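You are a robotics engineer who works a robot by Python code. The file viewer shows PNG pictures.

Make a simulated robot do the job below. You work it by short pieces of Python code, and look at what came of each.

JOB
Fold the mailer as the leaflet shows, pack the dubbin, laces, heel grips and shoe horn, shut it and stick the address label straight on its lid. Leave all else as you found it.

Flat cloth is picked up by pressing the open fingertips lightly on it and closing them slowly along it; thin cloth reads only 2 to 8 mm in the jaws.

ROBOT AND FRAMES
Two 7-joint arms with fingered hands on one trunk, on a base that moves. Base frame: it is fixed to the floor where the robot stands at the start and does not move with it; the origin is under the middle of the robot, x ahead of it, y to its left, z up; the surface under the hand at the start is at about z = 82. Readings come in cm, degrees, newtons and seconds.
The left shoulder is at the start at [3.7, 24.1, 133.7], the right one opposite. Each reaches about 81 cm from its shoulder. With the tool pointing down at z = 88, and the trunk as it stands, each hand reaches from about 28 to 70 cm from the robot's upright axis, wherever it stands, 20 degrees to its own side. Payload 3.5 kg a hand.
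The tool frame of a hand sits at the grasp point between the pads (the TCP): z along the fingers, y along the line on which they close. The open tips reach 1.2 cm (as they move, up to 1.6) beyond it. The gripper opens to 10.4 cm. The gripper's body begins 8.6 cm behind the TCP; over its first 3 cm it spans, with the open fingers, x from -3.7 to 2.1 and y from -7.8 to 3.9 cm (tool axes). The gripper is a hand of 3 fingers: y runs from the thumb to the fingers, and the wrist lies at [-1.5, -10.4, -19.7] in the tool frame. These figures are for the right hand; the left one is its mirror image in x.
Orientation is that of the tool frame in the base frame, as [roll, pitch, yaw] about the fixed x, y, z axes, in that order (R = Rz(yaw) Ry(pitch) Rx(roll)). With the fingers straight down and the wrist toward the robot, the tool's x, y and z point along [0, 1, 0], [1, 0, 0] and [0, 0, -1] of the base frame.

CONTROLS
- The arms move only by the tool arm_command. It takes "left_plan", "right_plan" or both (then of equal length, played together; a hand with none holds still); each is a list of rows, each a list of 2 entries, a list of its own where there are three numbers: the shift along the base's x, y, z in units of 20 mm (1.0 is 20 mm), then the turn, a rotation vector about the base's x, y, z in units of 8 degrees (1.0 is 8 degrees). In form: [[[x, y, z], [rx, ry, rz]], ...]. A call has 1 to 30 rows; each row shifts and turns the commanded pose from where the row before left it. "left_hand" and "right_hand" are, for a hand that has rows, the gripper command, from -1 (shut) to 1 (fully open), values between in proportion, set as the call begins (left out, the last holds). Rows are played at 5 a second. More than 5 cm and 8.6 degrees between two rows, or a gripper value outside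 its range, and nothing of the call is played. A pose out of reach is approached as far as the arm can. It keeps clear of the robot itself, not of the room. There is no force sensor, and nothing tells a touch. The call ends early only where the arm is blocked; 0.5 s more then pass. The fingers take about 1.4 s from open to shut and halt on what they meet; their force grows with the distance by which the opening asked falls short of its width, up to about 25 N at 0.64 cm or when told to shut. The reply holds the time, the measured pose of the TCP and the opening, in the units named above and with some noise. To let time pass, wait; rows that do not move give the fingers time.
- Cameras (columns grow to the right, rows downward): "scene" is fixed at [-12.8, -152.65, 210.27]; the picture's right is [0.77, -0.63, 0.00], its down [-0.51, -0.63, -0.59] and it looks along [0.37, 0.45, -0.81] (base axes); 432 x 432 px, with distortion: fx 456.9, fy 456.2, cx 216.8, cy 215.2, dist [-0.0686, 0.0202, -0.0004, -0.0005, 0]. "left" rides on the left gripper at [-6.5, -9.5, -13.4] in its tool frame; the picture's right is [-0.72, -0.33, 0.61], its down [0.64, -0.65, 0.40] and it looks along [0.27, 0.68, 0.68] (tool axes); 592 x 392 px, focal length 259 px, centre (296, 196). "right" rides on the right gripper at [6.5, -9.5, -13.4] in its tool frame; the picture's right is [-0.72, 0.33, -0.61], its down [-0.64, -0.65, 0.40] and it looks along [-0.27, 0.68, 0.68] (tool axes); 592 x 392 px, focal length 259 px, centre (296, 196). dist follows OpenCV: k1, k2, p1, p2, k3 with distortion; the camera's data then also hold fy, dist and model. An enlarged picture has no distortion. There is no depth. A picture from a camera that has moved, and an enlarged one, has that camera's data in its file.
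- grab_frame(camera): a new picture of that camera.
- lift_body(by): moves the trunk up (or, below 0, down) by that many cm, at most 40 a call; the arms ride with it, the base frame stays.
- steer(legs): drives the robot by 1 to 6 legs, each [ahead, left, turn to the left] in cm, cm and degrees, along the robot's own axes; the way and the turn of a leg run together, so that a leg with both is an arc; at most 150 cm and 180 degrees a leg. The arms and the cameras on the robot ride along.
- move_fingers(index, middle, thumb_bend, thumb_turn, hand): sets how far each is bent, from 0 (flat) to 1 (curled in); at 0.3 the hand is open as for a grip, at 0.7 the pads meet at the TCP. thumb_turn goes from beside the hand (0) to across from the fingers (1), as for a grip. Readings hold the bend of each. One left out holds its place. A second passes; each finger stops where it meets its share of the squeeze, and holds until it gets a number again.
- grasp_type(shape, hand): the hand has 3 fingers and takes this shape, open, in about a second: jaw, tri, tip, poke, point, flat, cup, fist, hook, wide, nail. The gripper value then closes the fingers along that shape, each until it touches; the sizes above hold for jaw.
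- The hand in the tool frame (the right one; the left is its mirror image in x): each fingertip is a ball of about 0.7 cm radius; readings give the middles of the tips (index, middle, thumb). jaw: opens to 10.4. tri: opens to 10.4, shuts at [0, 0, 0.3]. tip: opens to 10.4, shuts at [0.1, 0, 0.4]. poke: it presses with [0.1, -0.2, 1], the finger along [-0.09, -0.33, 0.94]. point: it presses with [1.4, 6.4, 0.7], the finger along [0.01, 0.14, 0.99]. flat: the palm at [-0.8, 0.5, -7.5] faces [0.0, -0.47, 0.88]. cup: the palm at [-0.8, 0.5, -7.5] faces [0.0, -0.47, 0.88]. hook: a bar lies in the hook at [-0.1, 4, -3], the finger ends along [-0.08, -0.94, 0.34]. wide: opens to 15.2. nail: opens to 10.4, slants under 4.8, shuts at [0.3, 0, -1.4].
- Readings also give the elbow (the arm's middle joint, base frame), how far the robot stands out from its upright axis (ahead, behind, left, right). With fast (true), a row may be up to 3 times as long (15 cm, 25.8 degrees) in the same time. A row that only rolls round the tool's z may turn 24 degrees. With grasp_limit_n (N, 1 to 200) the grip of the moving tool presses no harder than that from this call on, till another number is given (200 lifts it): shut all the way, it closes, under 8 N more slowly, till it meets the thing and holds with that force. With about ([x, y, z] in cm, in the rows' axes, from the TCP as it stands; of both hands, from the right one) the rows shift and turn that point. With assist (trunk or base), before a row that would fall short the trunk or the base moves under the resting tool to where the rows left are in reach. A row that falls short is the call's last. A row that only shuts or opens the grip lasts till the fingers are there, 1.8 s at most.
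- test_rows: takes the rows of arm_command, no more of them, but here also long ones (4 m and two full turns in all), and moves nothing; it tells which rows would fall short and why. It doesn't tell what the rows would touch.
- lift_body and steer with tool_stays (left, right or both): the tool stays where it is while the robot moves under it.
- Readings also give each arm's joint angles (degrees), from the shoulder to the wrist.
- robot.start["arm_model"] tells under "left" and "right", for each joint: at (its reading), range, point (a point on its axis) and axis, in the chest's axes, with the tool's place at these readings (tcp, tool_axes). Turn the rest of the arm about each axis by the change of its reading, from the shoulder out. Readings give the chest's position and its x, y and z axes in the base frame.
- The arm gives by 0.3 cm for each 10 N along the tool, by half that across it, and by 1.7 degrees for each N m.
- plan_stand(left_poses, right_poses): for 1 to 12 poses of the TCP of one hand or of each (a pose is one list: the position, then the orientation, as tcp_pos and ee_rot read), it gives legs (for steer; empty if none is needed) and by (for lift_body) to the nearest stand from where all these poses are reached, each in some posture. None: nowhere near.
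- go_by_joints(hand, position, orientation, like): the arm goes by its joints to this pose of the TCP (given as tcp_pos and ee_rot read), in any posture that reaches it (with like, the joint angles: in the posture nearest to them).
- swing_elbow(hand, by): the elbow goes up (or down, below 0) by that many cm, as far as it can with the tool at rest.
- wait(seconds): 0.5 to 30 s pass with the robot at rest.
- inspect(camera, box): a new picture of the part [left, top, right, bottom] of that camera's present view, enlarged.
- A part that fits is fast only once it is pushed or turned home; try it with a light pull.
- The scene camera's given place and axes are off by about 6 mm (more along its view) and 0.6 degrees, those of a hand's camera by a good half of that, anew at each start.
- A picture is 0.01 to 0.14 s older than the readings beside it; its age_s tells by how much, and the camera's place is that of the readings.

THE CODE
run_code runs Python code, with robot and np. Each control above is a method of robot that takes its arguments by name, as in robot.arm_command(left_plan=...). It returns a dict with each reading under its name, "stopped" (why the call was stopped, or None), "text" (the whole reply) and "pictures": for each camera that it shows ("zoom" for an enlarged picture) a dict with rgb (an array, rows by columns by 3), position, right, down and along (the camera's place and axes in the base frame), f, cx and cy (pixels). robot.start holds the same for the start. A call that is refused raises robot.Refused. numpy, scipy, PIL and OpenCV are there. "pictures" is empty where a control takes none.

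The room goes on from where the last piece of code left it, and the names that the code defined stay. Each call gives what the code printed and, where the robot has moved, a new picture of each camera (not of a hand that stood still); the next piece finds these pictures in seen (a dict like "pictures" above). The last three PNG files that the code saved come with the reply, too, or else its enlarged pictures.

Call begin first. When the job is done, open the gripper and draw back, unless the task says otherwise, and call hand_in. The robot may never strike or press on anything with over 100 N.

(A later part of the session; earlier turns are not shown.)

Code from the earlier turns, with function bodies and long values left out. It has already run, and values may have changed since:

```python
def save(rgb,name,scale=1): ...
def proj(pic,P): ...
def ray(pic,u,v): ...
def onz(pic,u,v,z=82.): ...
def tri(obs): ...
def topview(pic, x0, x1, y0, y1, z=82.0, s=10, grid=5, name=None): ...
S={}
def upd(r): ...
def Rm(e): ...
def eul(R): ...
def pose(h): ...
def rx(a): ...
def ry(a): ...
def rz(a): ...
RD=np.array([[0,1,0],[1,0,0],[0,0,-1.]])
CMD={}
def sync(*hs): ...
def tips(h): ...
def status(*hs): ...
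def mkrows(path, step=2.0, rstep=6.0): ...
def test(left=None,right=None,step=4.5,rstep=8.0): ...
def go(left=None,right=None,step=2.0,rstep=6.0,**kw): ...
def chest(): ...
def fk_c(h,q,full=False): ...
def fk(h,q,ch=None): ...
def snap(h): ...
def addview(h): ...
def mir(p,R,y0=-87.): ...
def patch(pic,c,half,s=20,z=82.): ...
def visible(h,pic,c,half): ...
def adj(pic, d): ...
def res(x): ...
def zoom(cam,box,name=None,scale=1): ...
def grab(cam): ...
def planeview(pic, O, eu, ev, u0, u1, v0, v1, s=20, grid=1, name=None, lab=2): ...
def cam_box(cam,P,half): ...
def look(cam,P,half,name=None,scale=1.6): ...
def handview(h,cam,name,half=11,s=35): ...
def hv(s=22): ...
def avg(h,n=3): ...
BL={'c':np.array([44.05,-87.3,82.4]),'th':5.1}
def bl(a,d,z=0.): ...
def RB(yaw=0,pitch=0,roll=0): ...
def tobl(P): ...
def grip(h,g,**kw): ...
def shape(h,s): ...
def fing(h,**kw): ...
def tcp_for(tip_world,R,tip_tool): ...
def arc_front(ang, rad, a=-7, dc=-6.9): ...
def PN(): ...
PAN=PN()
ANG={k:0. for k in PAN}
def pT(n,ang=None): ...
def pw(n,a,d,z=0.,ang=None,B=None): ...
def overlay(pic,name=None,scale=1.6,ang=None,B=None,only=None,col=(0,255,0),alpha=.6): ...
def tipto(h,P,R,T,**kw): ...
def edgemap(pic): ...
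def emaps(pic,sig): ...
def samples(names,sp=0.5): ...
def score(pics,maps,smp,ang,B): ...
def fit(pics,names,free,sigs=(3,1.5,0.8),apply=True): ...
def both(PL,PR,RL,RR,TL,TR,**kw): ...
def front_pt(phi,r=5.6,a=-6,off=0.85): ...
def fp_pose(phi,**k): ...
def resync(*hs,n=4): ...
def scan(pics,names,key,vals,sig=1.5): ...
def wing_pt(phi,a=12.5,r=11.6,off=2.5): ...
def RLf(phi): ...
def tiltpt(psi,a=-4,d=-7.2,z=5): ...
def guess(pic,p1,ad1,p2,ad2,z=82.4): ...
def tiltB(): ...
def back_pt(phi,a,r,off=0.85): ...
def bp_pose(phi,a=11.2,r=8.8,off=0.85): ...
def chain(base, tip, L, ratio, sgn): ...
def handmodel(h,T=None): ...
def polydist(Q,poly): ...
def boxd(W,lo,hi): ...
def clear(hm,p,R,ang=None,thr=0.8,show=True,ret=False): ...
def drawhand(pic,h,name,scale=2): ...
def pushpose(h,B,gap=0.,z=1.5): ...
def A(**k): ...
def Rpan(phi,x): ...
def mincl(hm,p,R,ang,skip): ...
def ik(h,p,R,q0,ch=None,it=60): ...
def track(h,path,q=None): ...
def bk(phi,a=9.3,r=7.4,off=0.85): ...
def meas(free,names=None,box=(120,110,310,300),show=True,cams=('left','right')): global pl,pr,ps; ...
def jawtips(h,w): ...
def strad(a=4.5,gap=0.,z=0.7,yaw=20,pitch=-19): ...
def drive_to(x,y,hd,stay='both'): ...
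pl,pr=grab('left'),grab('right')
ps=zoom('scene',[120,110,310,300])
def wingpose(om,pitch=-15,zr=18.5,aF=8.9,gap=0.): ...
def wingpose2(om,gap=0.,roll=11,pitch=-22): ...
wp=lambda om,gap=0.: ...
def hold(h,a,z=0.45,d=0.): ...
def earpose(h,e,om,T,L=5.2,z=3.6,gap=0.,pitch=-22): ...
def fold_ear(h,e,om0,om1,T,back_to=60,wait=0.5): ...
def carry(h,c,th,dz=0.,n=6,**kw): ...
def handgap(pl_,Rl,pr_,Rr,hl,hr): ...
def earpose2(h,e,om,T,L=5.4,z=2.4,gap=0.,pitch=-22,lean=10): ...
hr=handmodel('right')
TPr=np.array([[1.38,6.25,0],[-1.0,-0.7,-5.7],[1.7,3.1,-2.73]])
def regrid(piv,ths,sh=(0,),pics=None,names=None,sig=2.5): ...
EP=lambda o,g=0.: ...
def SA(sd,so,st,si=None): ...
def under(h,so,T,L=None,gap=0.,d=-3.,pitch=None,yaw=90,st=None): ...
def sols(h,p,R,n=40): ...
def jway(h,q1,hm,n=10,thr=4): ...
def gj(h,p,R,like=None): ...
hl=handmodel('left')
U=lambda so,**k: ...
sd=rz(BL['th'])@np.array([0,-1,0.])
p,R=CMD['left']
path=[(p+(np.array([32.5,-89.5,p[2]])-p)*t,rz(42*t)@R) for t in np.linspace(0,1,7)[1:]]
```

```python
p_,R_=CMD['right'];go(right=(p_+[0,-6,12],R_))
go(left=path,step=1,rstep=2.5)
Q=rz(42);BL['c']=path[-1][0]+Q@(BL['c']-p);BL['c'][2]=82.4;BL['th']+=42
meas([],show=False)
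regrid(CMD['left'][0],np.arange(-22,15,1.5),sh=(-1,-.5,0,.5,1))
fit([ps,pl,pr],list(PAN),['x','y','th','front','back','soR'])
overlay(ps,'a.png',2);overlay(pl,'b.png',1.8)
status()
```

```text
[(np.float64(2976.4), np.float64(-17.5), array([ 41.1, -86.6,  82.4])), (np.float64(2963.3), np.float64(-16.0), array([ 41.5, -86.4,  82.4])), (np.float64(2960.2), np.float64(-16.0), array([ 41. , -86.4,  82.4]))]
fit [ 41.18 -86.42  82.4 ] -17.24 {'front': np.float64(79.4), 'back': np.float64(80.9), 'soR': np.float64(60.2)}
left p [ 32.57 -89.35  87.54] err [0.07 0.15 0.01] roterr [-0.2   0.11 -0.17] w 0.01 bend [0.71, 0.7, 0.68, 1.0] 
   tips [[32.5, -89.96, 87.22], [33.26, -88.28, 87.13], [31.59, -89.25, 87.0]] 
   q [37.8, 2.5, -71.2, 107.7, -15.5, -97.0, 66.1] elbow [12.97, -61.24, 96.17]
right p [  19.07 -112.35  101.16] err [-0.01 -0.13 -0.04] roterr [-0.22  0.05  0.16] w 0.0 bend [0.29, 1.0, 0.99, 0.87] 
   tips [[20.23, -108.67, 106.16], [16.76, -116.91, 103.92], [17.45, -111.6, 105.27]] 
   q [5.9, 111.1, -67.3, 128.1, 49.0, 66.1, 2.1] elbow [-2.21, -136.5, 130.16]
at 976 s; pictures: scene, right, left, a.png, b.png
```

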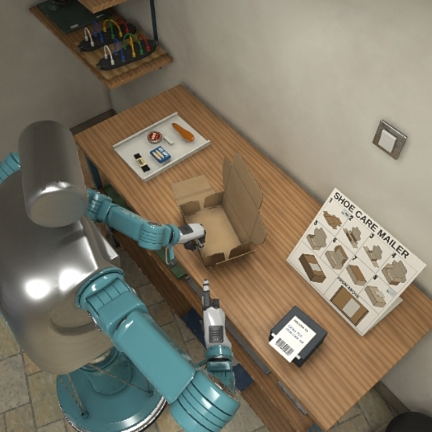

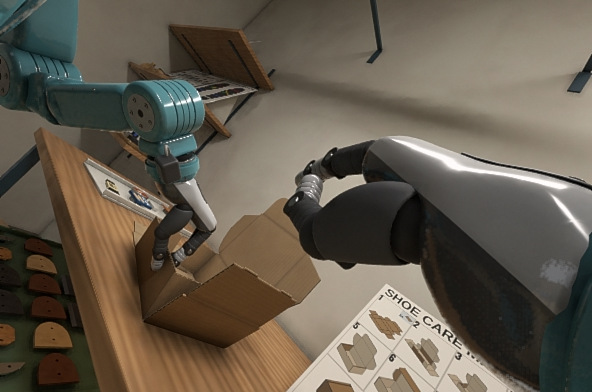

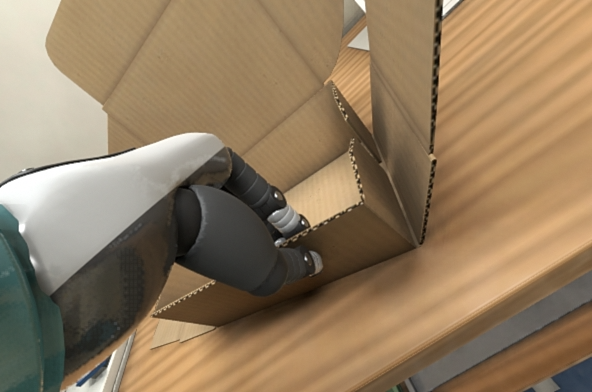

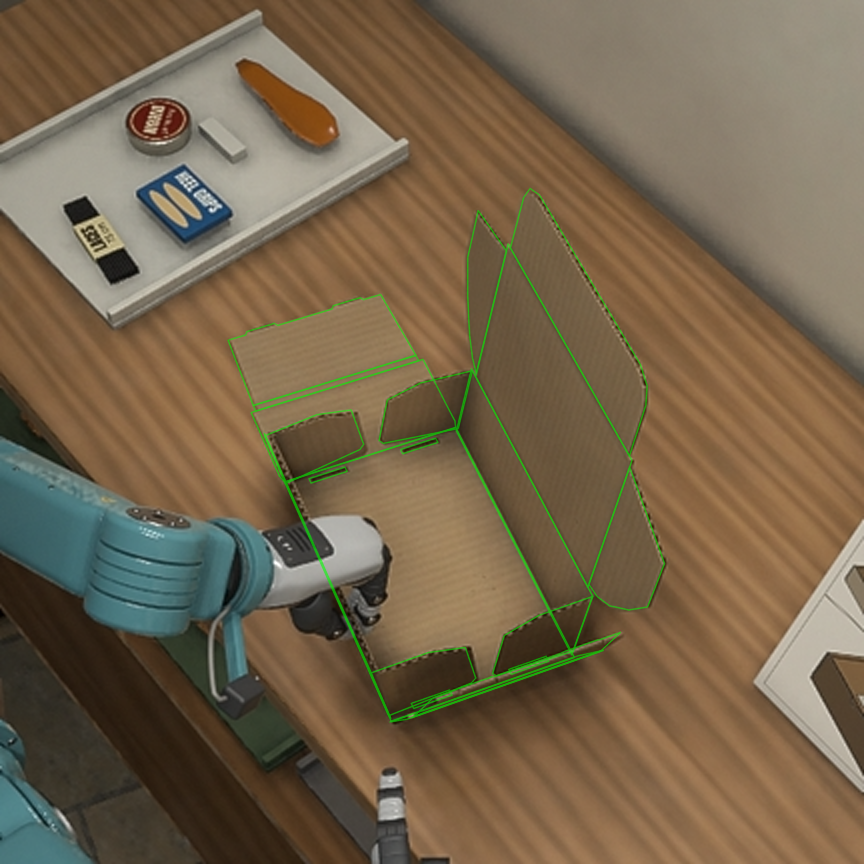

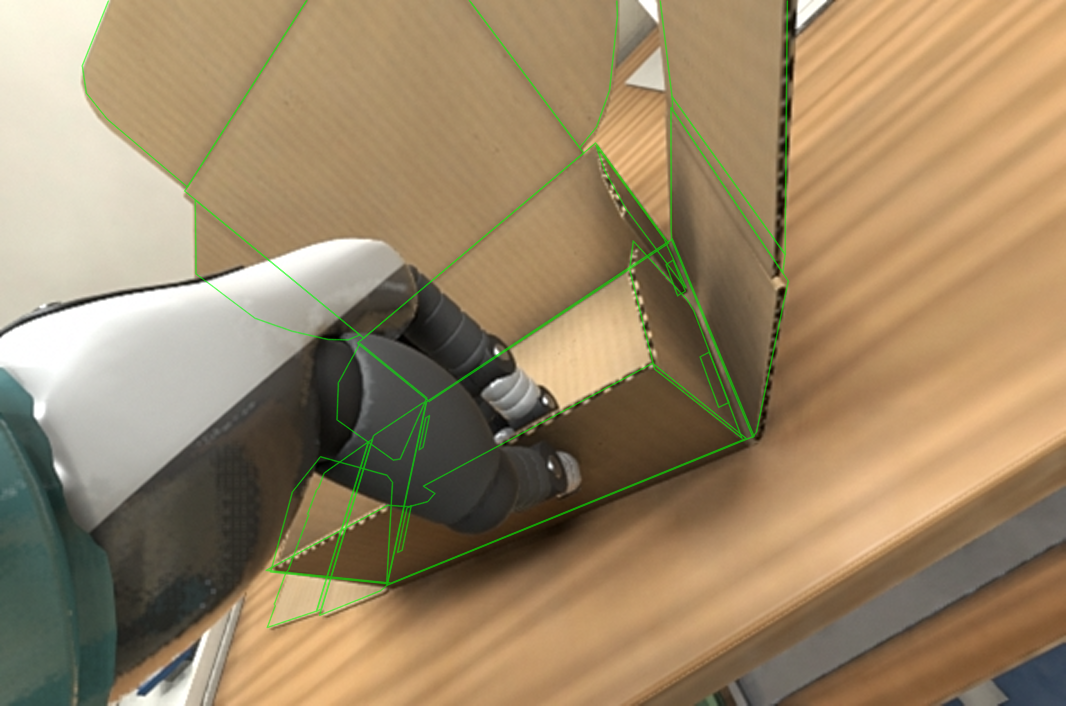

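```python
p,R=CMD['left']
R2=rz(10)@ry(-1)@RD
path=[(p+[0.7,-0.2,0],rz(4)@ry(-6)@RD),(p+[1.8,-0.2,0.05],R2)]
t=test(left=path);print(t)
if 'every row' in t:
    go(left=path,step=.5,rstep=2)
    upd(robot.wait(seconds=6))
    meas([],show=False);ANG['front']=86
    regrid(CMD['left'][0],np.arange(-22,25,1.5),sh=(-1,-.5,0,.5,1,1.5))
    fit([ps,pl,pr],list(PAN),['x','y','th','front','back','soR'])
    overlay(ps,'a.png',2);overlay(pl,'b.png',1.8)
```

```text
every row is in reach
left fingertips at the last pose, as now bent (base frame): [[34.4, -90.2, 87.3], [34.7, -88.3, 87.1], [33.3, -89.7, 87.3]]
[(np.float64(3008.0), np.float64(3.5), array([ 41.1, -84.2,  82.4])), (np.float64(3007.1), np.float64(2.0), array([ 40.7, -83.8,  82.4])), (np.float64(3006.7), np.float64(2.0), array([ 41.2, -83.8,  82.4]))]
fit [ 40.92 -84.02  82.4 ] 2.46 {'front': np.float64(88.0), 'back': np.float64(81.2), 'soR': np.float64(59.7)}
at 985 s; pictures: scene, left, a.png, b.png
```

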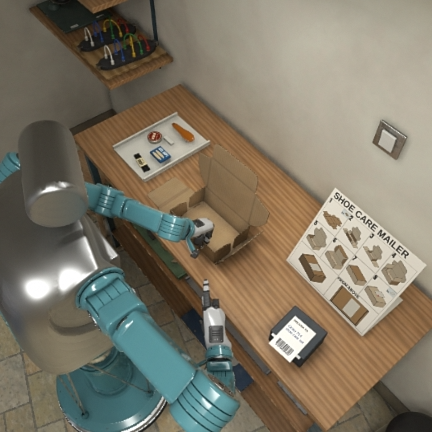

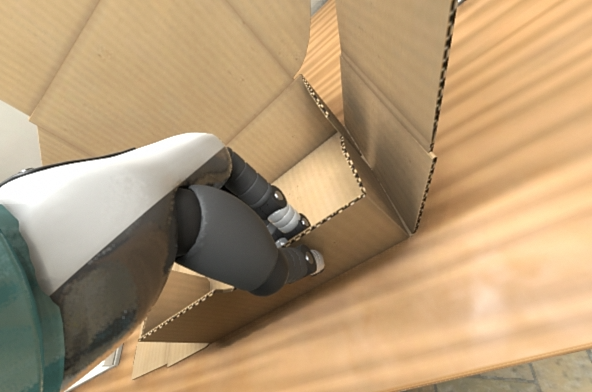

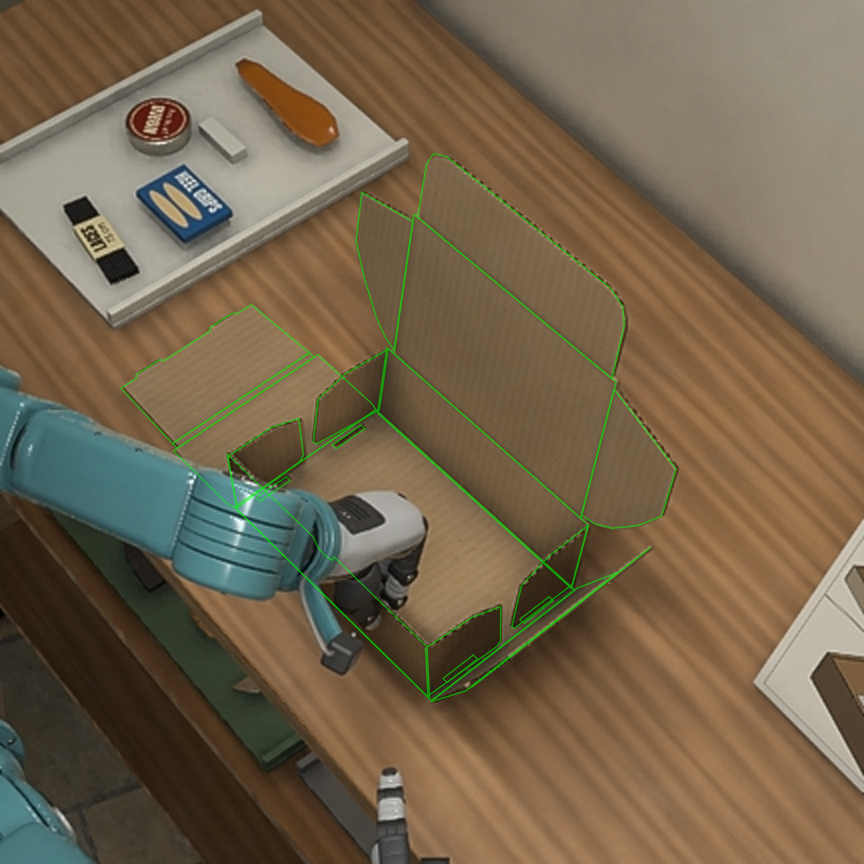

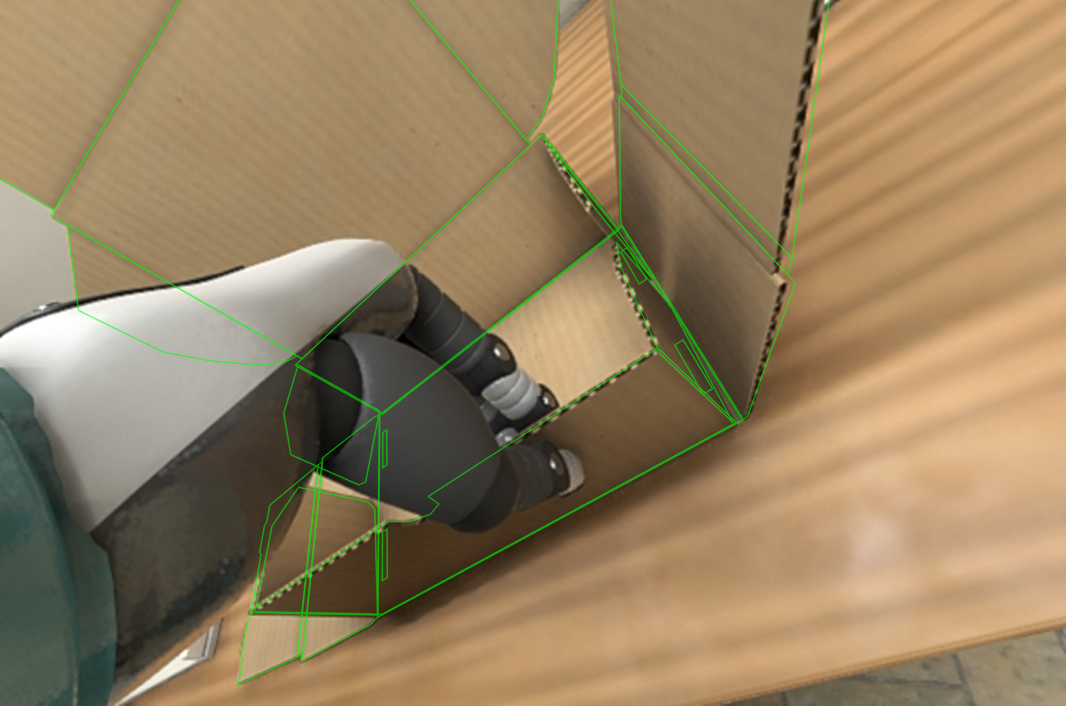

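```python
grip('left',-0.3);upd(robot.wait(seconds=1))
p,R=CMD['left'];go(left=(p+[0,0,9],R))
path=[(np.array([29,-70,99.]),rz(-35)@ry(-15)@RD),(np.array([23,-56,102.]),rz(-55)@ry(-22)@RD)]
t=test(left=path);print(t)
if 'every row' in t: go(left=path,step=3,rstep=7)
shape('right','jaw');grip('right',-0.2)
meas(['x','y','th','front','back'],show=False)
hr=handmodel('right')
R=RB(0,-2);P=pw('front',4.0,-7.1-5.3,-0.07)
for m,q,el in sols('right',P+[0,0,12],R)[:8]: print(round(m),q.round(0),el.round(0))
print(S['left_joint angles'])
```

```text
left hand would fall short: row 5, 6, 7, 8, 9, 10 (row 5: joint 4 at its end (1 is at the shoulder); short by 1.2 cm and 3.0 degrees; another posture of the arm reaches the last pose; with assist the robot looks for a place from which the rows are in reach)
left fingertips at the last pose, as now bent (base frame): [[24.0, -58.3, 102.6], [25.4, -57.3, 102.6], [21.7, -53.9, 100.7]]
fit [ 40.93 -84.    82.4 ] 2.65 {'front': np.float64(87.7), 'back': np.float64(81.7)}
29 [ 109.    7. -106.  115. -123.   83.  -69.] [  26. -109.  127.]
29 [ 110.    7. -107.  115. -122.   83.  -69.] [  26. -109.  128.]
29 [ 112.    6. -109.  115.   59.  -80.  113.] [  26. -108.  129.]
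17 [  92.   10.  -91.  115. -133.   98.  -80.] [  27. -110.  119.]
5 [  74.    8.  -76.  115. -148.  110.  -95.] [  25. -109.  111.]
3 [  71.    7.  -73.  115.   29. -112.   81.] [  24. -109.  109.]
2 [  30.  -21.  -40.  115.  -27. -113.   24.] [ 10. -95.  97.]
1 [  67.    5.  -69.  115.   24. -114.   77.] [  23. -108.  107.]
[67.0, -1.9, -73.9, 102.4, 21.1, -115.3, 87.7]
at 992 s; pictures: scene, right, left, 1275_zoom.png
```

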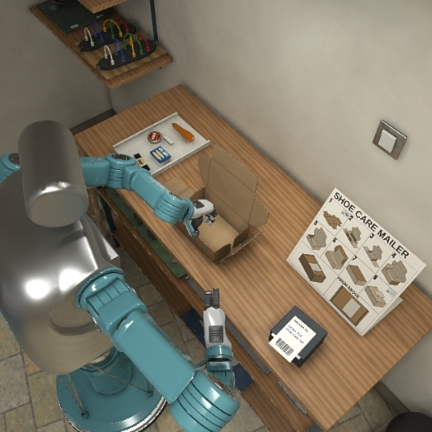

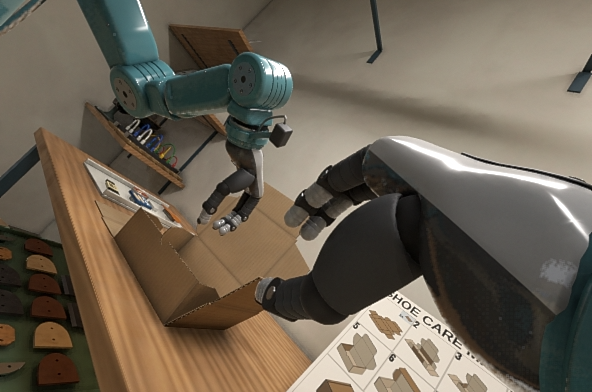

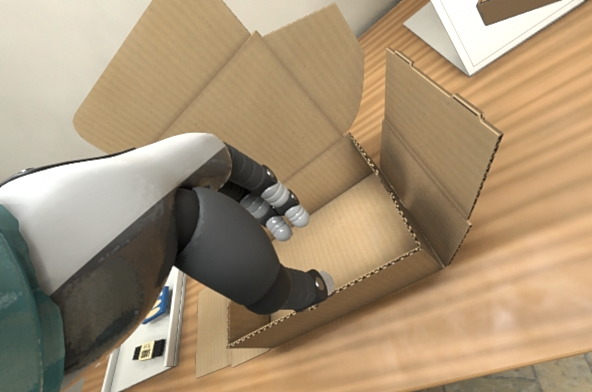

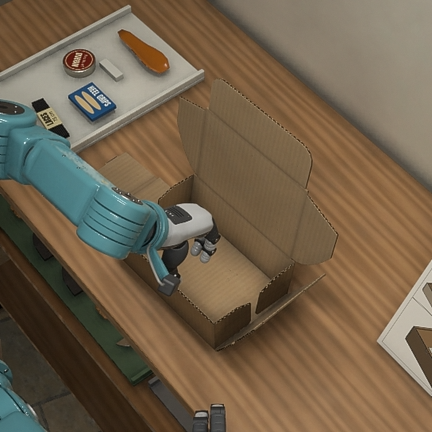

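```python
hl=handmodel('left')
path=[(np.array([36,-82,98.]),rz(-25)@ry(-10)@RD),(np.array([35,-68,98.]),rz(-65)@ry(-18)@RD),(np.array([27,-56,102.]),rz(-65)@ry(-22)@RD)]
for p,R_ in path: print(clear(hl,p,R_,thr=4))
t=test(left=path);print(t)
if 'every row' in t:
    go(left=path,step=3,rstep=7);print(S['left_joint angles'])
    shape('left','point')
    pL=np.array([17,-54,101.]);RL=rz(-55)@ry(-55)@RD
    q1,e,_=ik('left',pL,RL,[6,109,-69,126,44,68,2]);print(q1.round(0),e)
    w=jway('left',q1,handmodel('left'),n=5)
```

```text
every row is in reach
left fingertips at the last pose, as now bent (base frame): [[27.5, -58.4, 102.6], [29.1, -57.7, 102.6], [26.0, -53.7, 100.7]]
[73.7, 98.0, -79.5, 125.7, 140.2, -38.4, -69.0]
[  6. 112. -70. 126.  44.  71.   4.] 0.0002877513034430173
0.0 [ 27. -56. 102.] front 18.7 elbow [ -4. -29. 122.]
0.2 [ 30. -50.  97.] TRAY 13.1 elbow [ -5. -29. 124.]
0.4 [ 31. -45.  95.] TRAY 11.0 elbow [ -5. -30. 125.]
0.6 [ 30. -45.  95.] TRAY 13.0 elbow [ -5. -30. 127.]
0.8 [ 26. -49.  98.] TABLE 16.9 elbow [ -4. -30. 129.]
1.0 [ 17. -54. 101.] TABLE 22.5 elbow [ -2. -31. 130.]
at 997 s; pictures: scene, left
```

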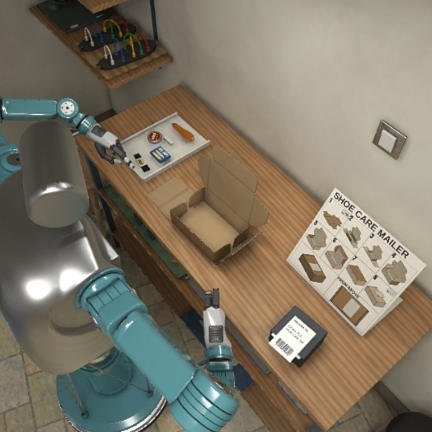

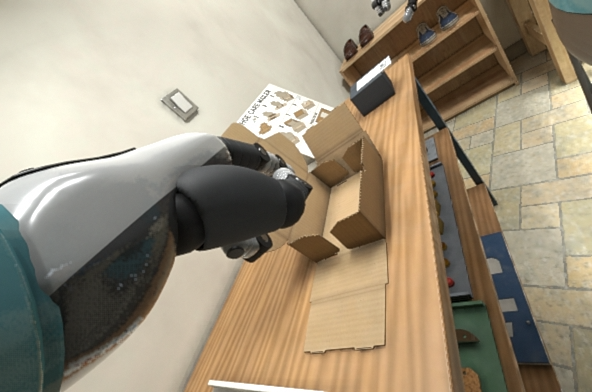

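```python
gj('left',pL,RL,q1)
pR=np.array([25,-112,107.]);RR=rz(65)@ry(-22)@RD
q2,e,_=ik('right',pR,RR,[74,98,-80,126,140,-38,-69]);print(q2.round(0),e)
w=jway('right',q2,hr,n=5)
if w>7 and e<0.1:
    gj('right',pR,RR,q2)
    R=RB(0,-3);P=pw('front',4.0,-7.1-5.3,-0.07)
    path=[(np.array([31,-100,104.]),rz(65)@ry(-18)@RD),(np.array([34,-86,99.]),rz(30)@ry(-10)@RD),(P+[0,0,7],R)]
    for p,R_ in path: print(clear(hr,p,R_,thr=4))
    print(test(right=path+[(P,R)]))
```

```text
None [7.9, 111.8, -72.0, 126.0, 43.4, 70.3, 4.3] [-0.04  0.    0.04]
[ 78. 103. -74. 129. 141. -45. -62.] 0.008530473925563602
0.0 [  19. -112.  101.] DISP 16.4 elbow [  -2. -137.  130.]
0.2 [  27. -117.   99.] DISP 8.7 elbow [  -4. -137.  129.]
0.4 [  31. -121.   98.] DISP 6.7 elbow [  -6. -137.  128.]
0.6 [  31. -121.   98.] DISP 7.6 elbow [  -7. -137.  127.]
0.8 [  29. -117.  101.] DISP 11.4 elbow [  -7. -138.  125.]
1.0 [  25. -112.  107.] siR 15.5 elbow [  -7. -138.  124.]
at 1001 s; pictures: scene, left
```

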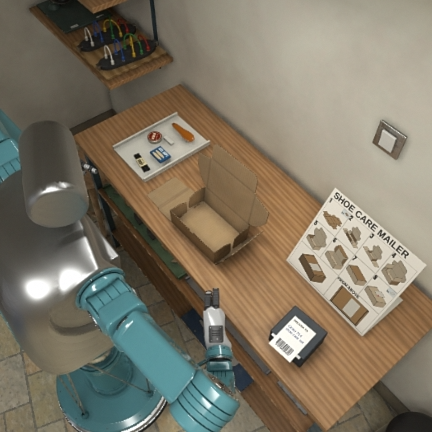

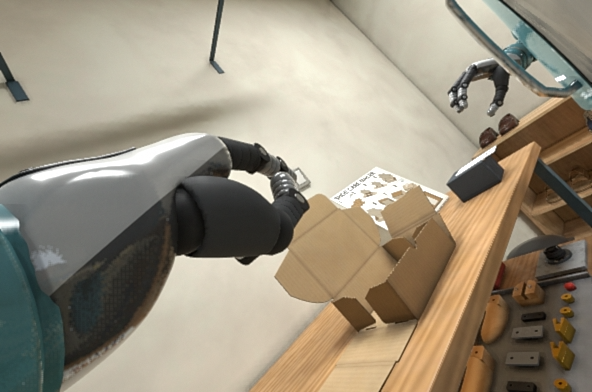

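```python
p,R=CMD['right'];go(right=(p+[0,0,4],R))
w=jway('right',q2,hr,n=5)
if w>7:
    gj('right',pR,RR,q2)
    R=RB(0,-3);P=pw('front',4.0,-7.1-5.3,-0.07)
    path=[(np.array([31,-100,104.]),rz(65)@ry(-18)@RD),(np.array([34,-86,99.]),rz(30)@ry(-10)@RD),(P+[0,0,7],R)]
    for p,R_ in path: print(clear(hr,p,R_,thr=4))
    print(test(right=path+[(P,R)]))
```

```text
0.0 [  19. -112.  105.] DISP 18.9 elbow [  -2. -135.  134.]
0.2 [  27. -118.  102.] DISP 11.5 elbow [  -5. -136.  132.]
0.4 [  30. -122.  100.] DISP 9.1 elbow [  -7. -137.  130.]
0.6 [  31. -122.  100.] DISP 8.9 elbow [  -8. -137.  128.]
0.8 [  29. -118.  102.] DISP 11.8 elbow [  -8. -137.  125.]
1.0 [  25. -112.  107.] siR 15.5 elbow [  -7. -138.  124.]
None [73.9, 103.4, -71.1, 128.5, 142.6, -44.4, -63.8] [0.06 0.05 0.09]



every row is in reach
right fingertips at the last pose, as now bent (base frame): [[36.1, -79.7, 87.3], [36.3, -81.4, 87.3], [30.5, -80.5, 87.1]]
at 1006 s; pictures: scene, right
```

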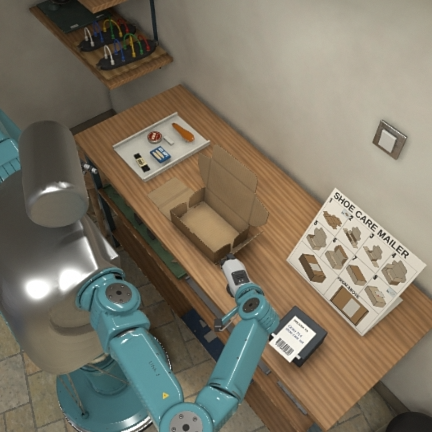

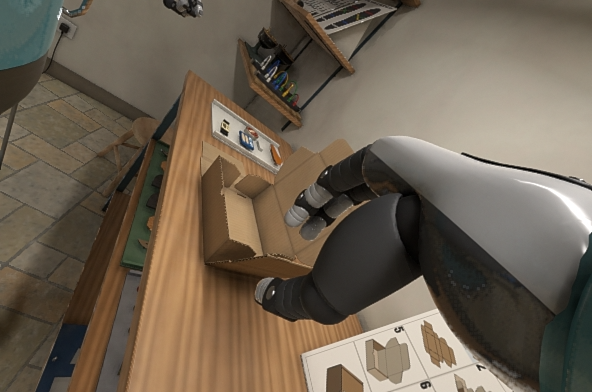

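```python
go(right=path,step=3,rstep=7);go(right=(P,R),step=1.5)
grip('right',-1);upd(robot.wait(seconds=1.5))
carry('right',(41,-86),BL['th']+5,dz=0.,n=2)
carry('right',(39.8,-83.5),36,dz=0.)
meas([],show=False)
regrid(CMD['right'][0],np.arange(15,55,1.5),sh=(-1,-.5,0,.5,1))
fit([ps,pl,pr],list(PAN),['x','y','th','front','back','soR'])
overlay(ps,'a.png',2);overlay(pl,'b.png',1.8);overlay(pr,'c.png',1.8)
status('right')
```

```text
[(np.float64(3057.8), np.float64(37.5), array([ 39.3, -83.3,  82.4])), (np.float64(3033.5), np.float64(39.0), array([ 39.2, -83.1,  82.4])), (np.float64(3024.0), np.float64(39.0), array([ 39.7, -83.1,  82.4]))]
fit [ 39.41 -83.22  82.4 ] 38.31 {'front': np.float64(89.8), 'back': np.float64(81.7), 'soR': np.float64(59.5)}
right p [ 31.62 -84.67  87.54] err [ 0.09 -0.11 -0.09] roterr [ 0.16  0.12 -0.1 ] w 0.0 bend [0.69, 0.71, 0.7, 1.0] 
   tips [[31.62, -83.94, 87.13], [32.74, -85.21, 87.17], [31.09, -85.16, 87.22]] 
   q [68.8, 30.5, -91.5, 120.3, 26.7, -66.9, 62.2] elbow [20.97, -120.59, 108.62]
at 1019 s; pictures: scene, right, a.png, b.png, c.png
```

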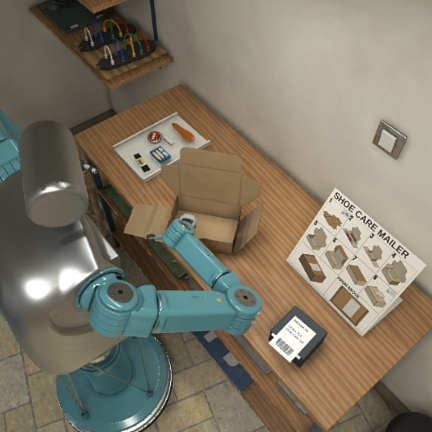

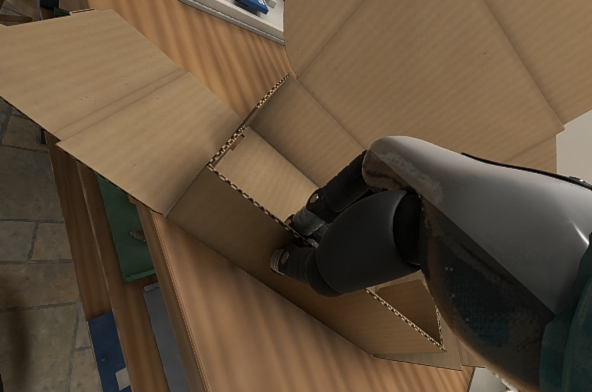

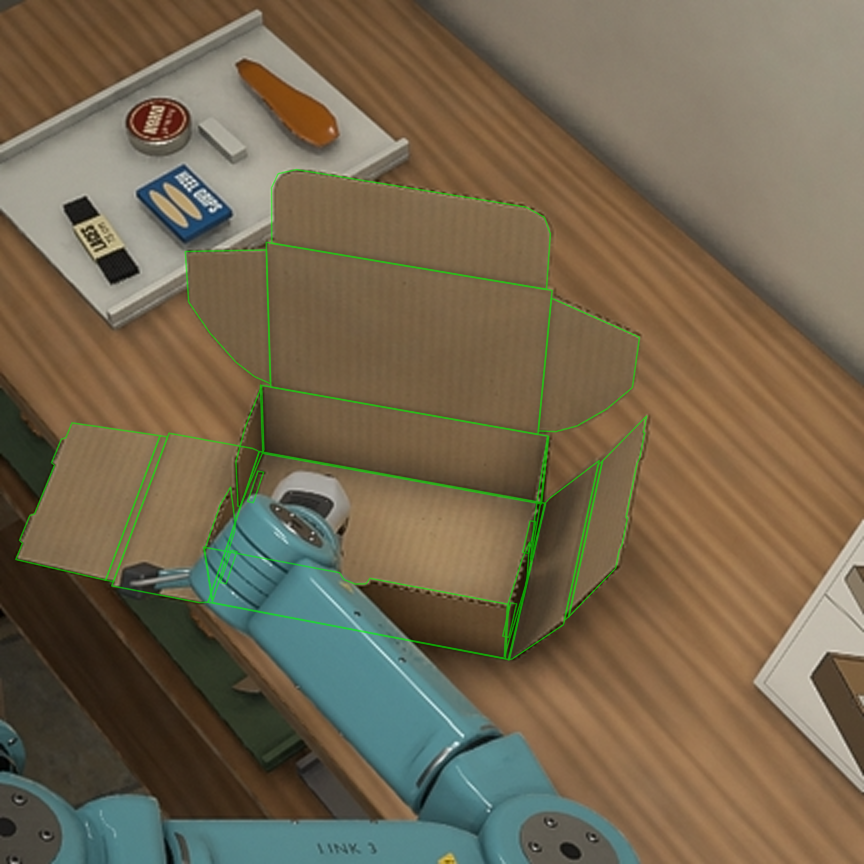

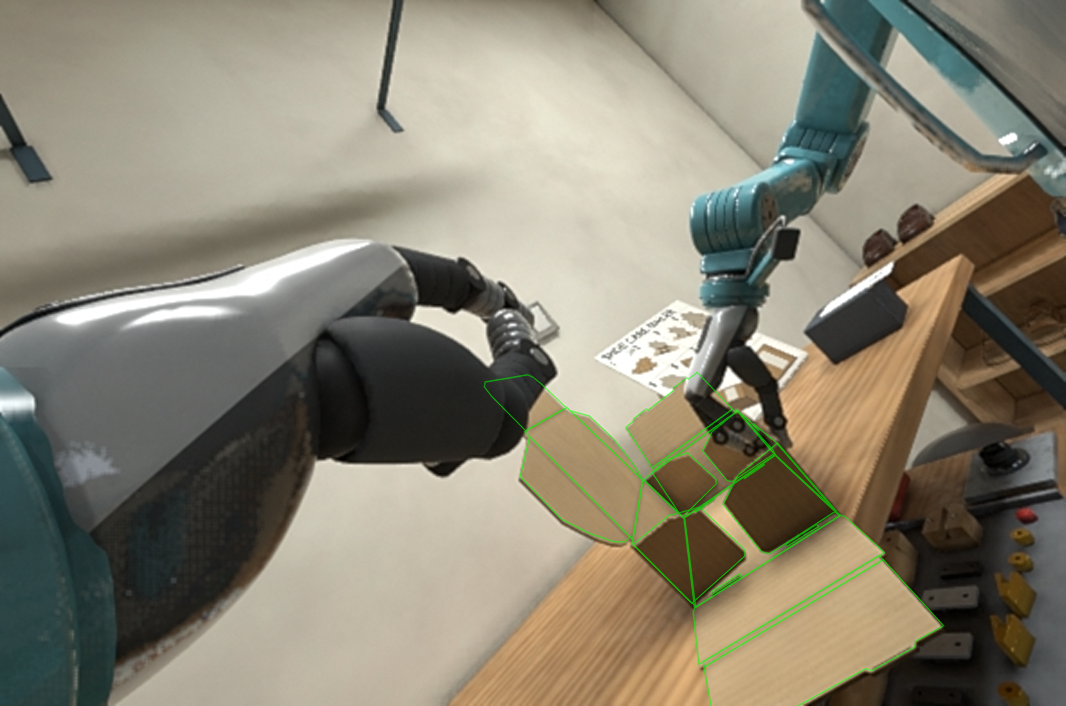

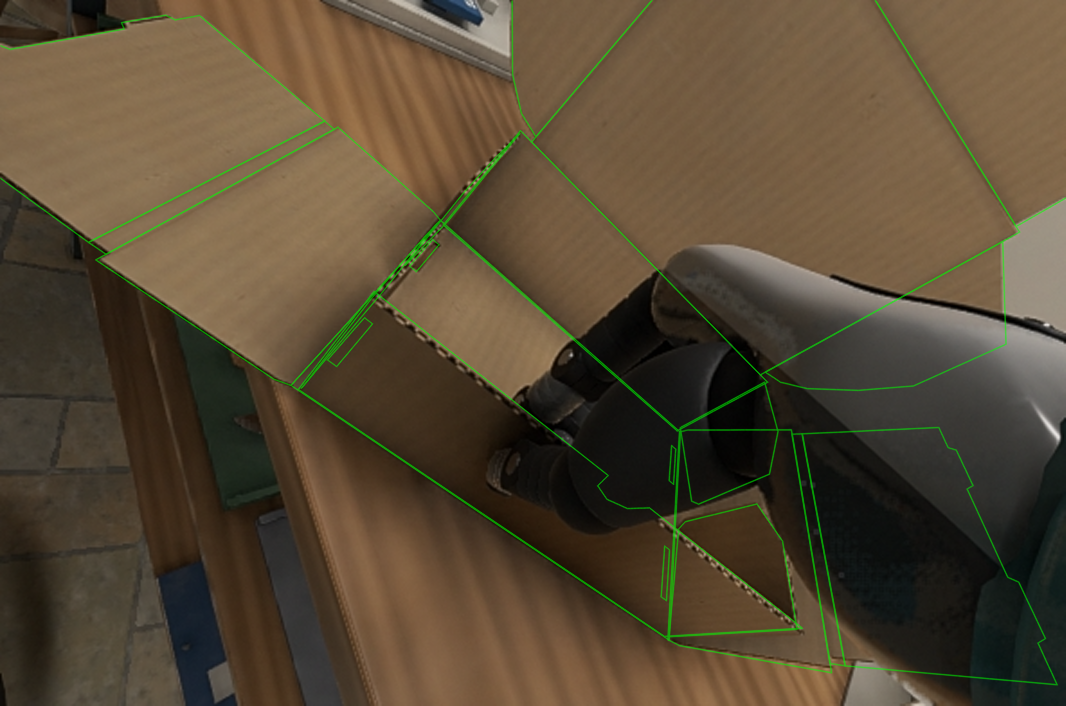

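```python
p,R=CMD['right'];go(right=(p+[0,0,-0.45],R))
print(avg('right',2)[0]-CMD['right'][0])
TPl=TPr*[-1,1,1];hl=handmodel('left');hr=handmodel('right')
sd=rz(BL['th'])@np.array([0,1,0.])
(p,R),_=under('left',0,TPl,gap=2.6,d=-2)
print(clear(hl,p,R,thr=3),'|',clear(hl,p+sd*4.5,R,thr=3),'|',clear(hl,p+sd*4.5+[0,0,3],R,thr=3))
t=test(left=[(p+sd*4.5+[0,0,12],R),(p+sd*4.5,R),(p,R)]+[under('left',so,TPl,d=-2)[0] for so in (30,60,88)]);print(t)
if 'every row' in t:
    go(left=[(p+sd*4.5+[0,0,12],R),(p+sd*4.5,R)],step=2.5)
    go(left=(p,R),step=1)
    go(left=[under('left',so,TPl,gap=g,d=-2)[0] for so,g in [(0,1.5),(5,0.9),(10,0.6),(15,0.3),(20,0.1),(27,0),(35,0),(45,0)]],step=.8)
    ANG.update(soL=50,stL=8,siL=8)
    meas(['x','y','th','soL','siL','front'])
```

```text
[ 0.03 -0.18  0.34]
siL-i1:0.64 siL-i2:1.22 siL-i0:1.31 siL-itip:2.55 |  | siL-itip:1.78 siL-i2:2.15
every row is in reach
left fingertips at the last pose, as now bent (base frame): [[31.1, -75.9, 93.8], [27.5, -67.5, 92.9], [28.2, -73.0, 93.5]]
fit [ 39.39 -83.28  82.4 ] 38.51 {'soL': np.float64(51.8), 'siL': np.float64(7.2), 'front': np.float64(88.5)}
at 1030 s; pictures: scene, left, a.png, b.png, c.png
```

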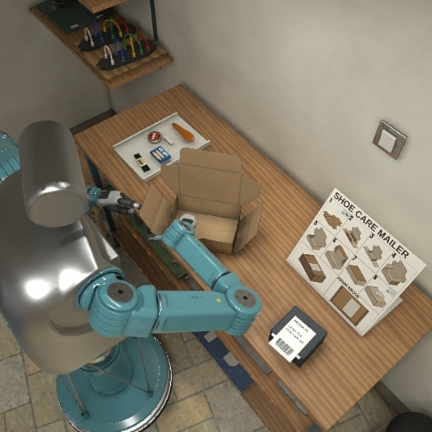

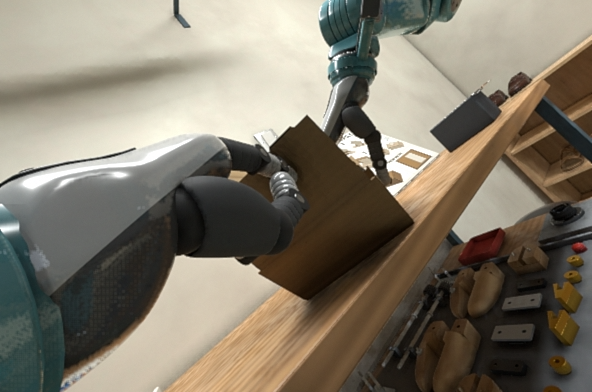

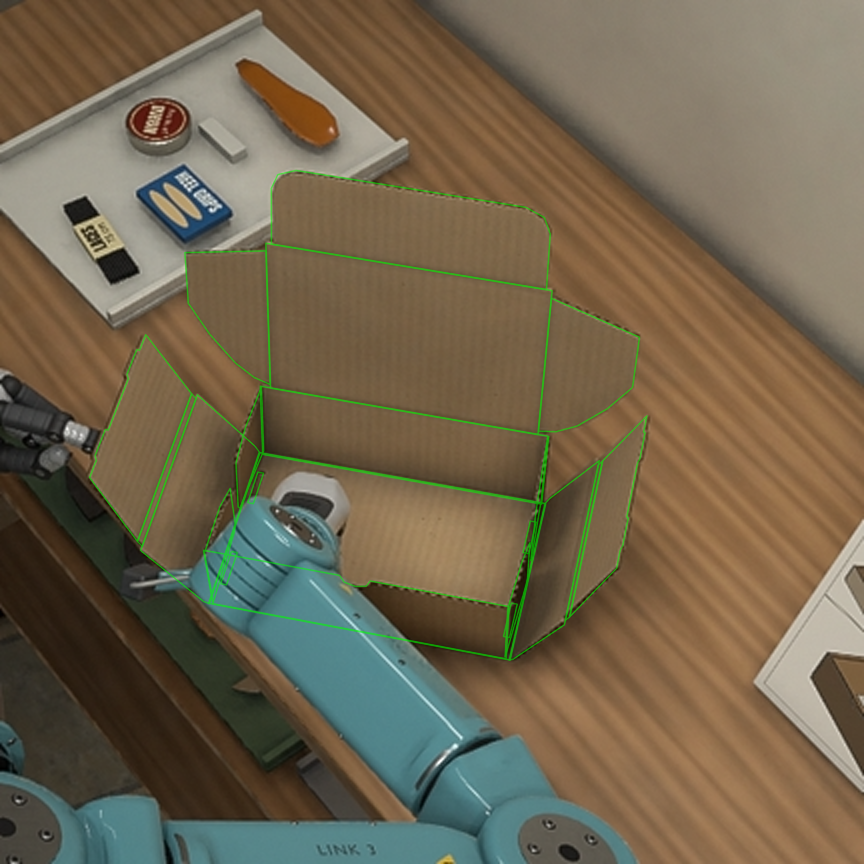

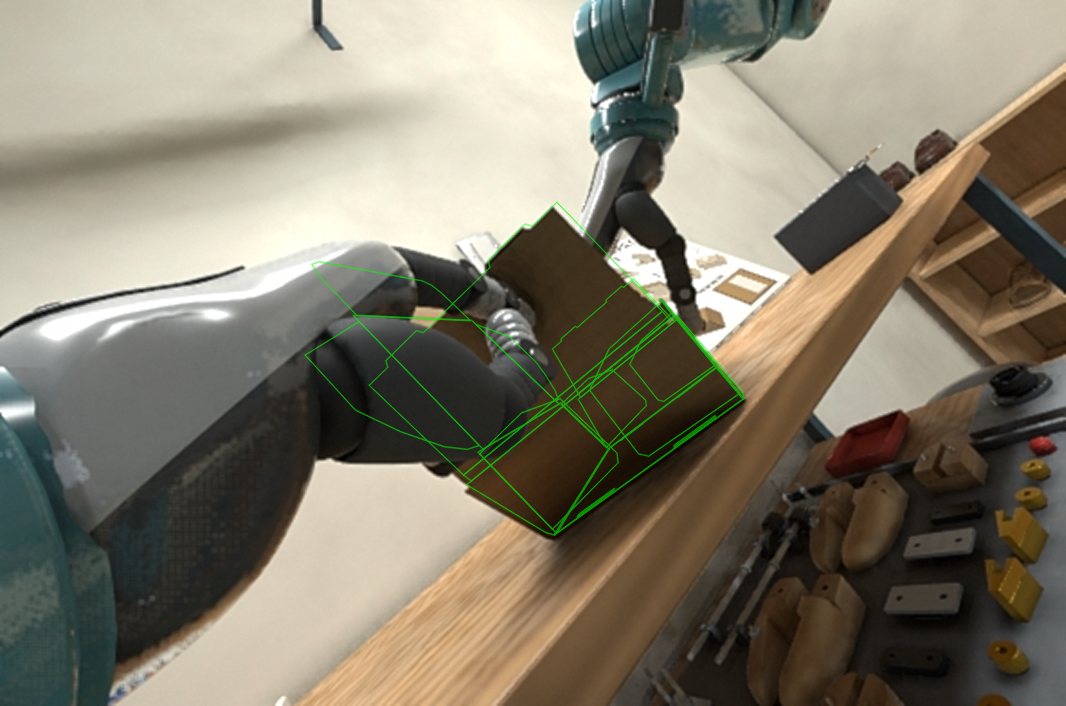

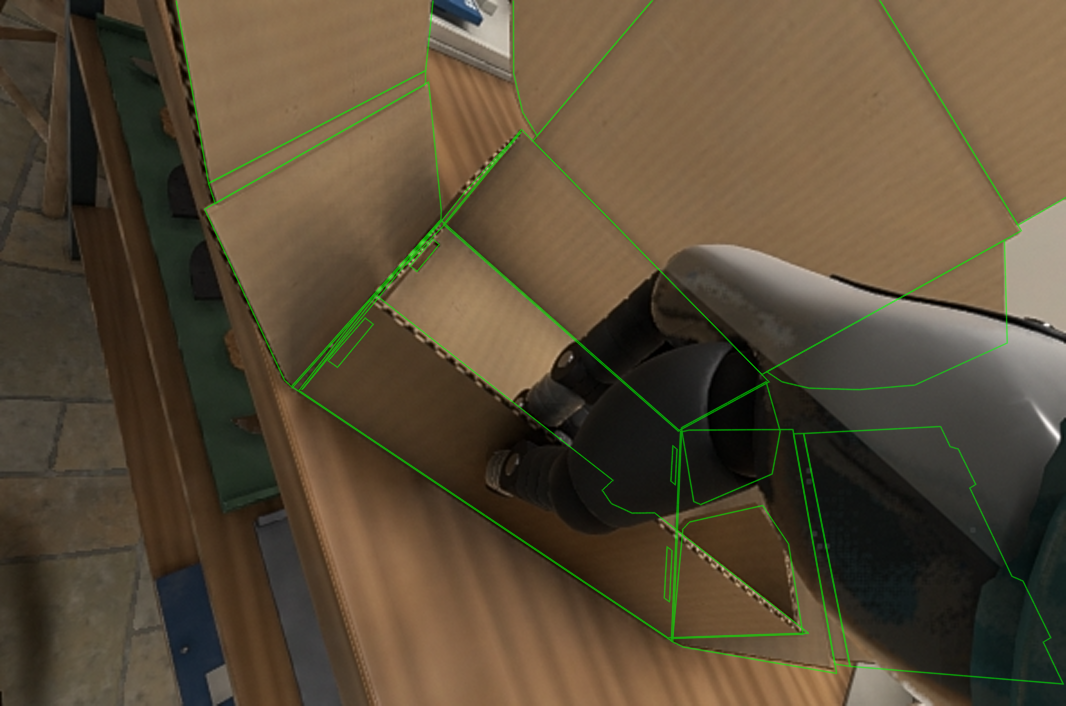

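```python
U=lambda so,**k:under('left',so,TPl,d=-2,st=9,yaw=90,**k)
for so in (53,70,90):
    (p,R),ang=U(so);print(so,clear(hl,p,R,ang,thr=1.5),handgap(p,R,*CMD['right'],hl,hr)[0],'| right:',clear(hr,*CMD['right'],ang,thr=2.5))
go(left=[U(so)[0] for so in (53,60,67,74,81,86,90)],step=.8,rstep=3)
ANG.update(soL=90,stL=9,siL=9)
meas(['x','y','th','soL','siL','front'])
upd(robot.wait(seconds=3))
go(left=[U(so)[0] for so in (80,70,60,50)],step=1.5,rstep=3)
ANG.update(soL=62,stL=4,siL=4)
```

```text
53 siL-itip:0.07 siL-i2:0.27 siL-i1:0.99 12.06 | right: front-ttip:-0.32 front-t2:-0.09 front-itip:-0.04 front-mtip:0.04 front-i2:0.13 front-m2:0.45 front-t1:0.54 front-i1:0.61 front-m1:1.48
70 siL-itip:0.08 siL-i2:0.41 siL-i1:1.48 8.74 | right: front-ttip:-0.32 front-t2:-0.09 front-itip:-0.04 front-mtip:0.04 front-i2:0.13 front-m2:0.45 front-t1:0.54 front-i1:0.61 front-m1:1.48
90 siL-itip:0.1 siL-i2:0.55 4.82 | right: front-ttip:-0.32 front-t2:-0.09 front-itip:-0.04 front-mtip:0.04 front-i2:0.13 front-m2:0.45 front-t1:0.54 front-i1:0.61 front-m1:1.48
fit [ 39.3  -83.23  82.4 ] 38.46 {'soL': np.float64(90.3), 'siL': np.float64(11.1), 'front': np.float64(88.7)}
at 1039 s; pictures: scene, a.png, b.png, c.png
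```

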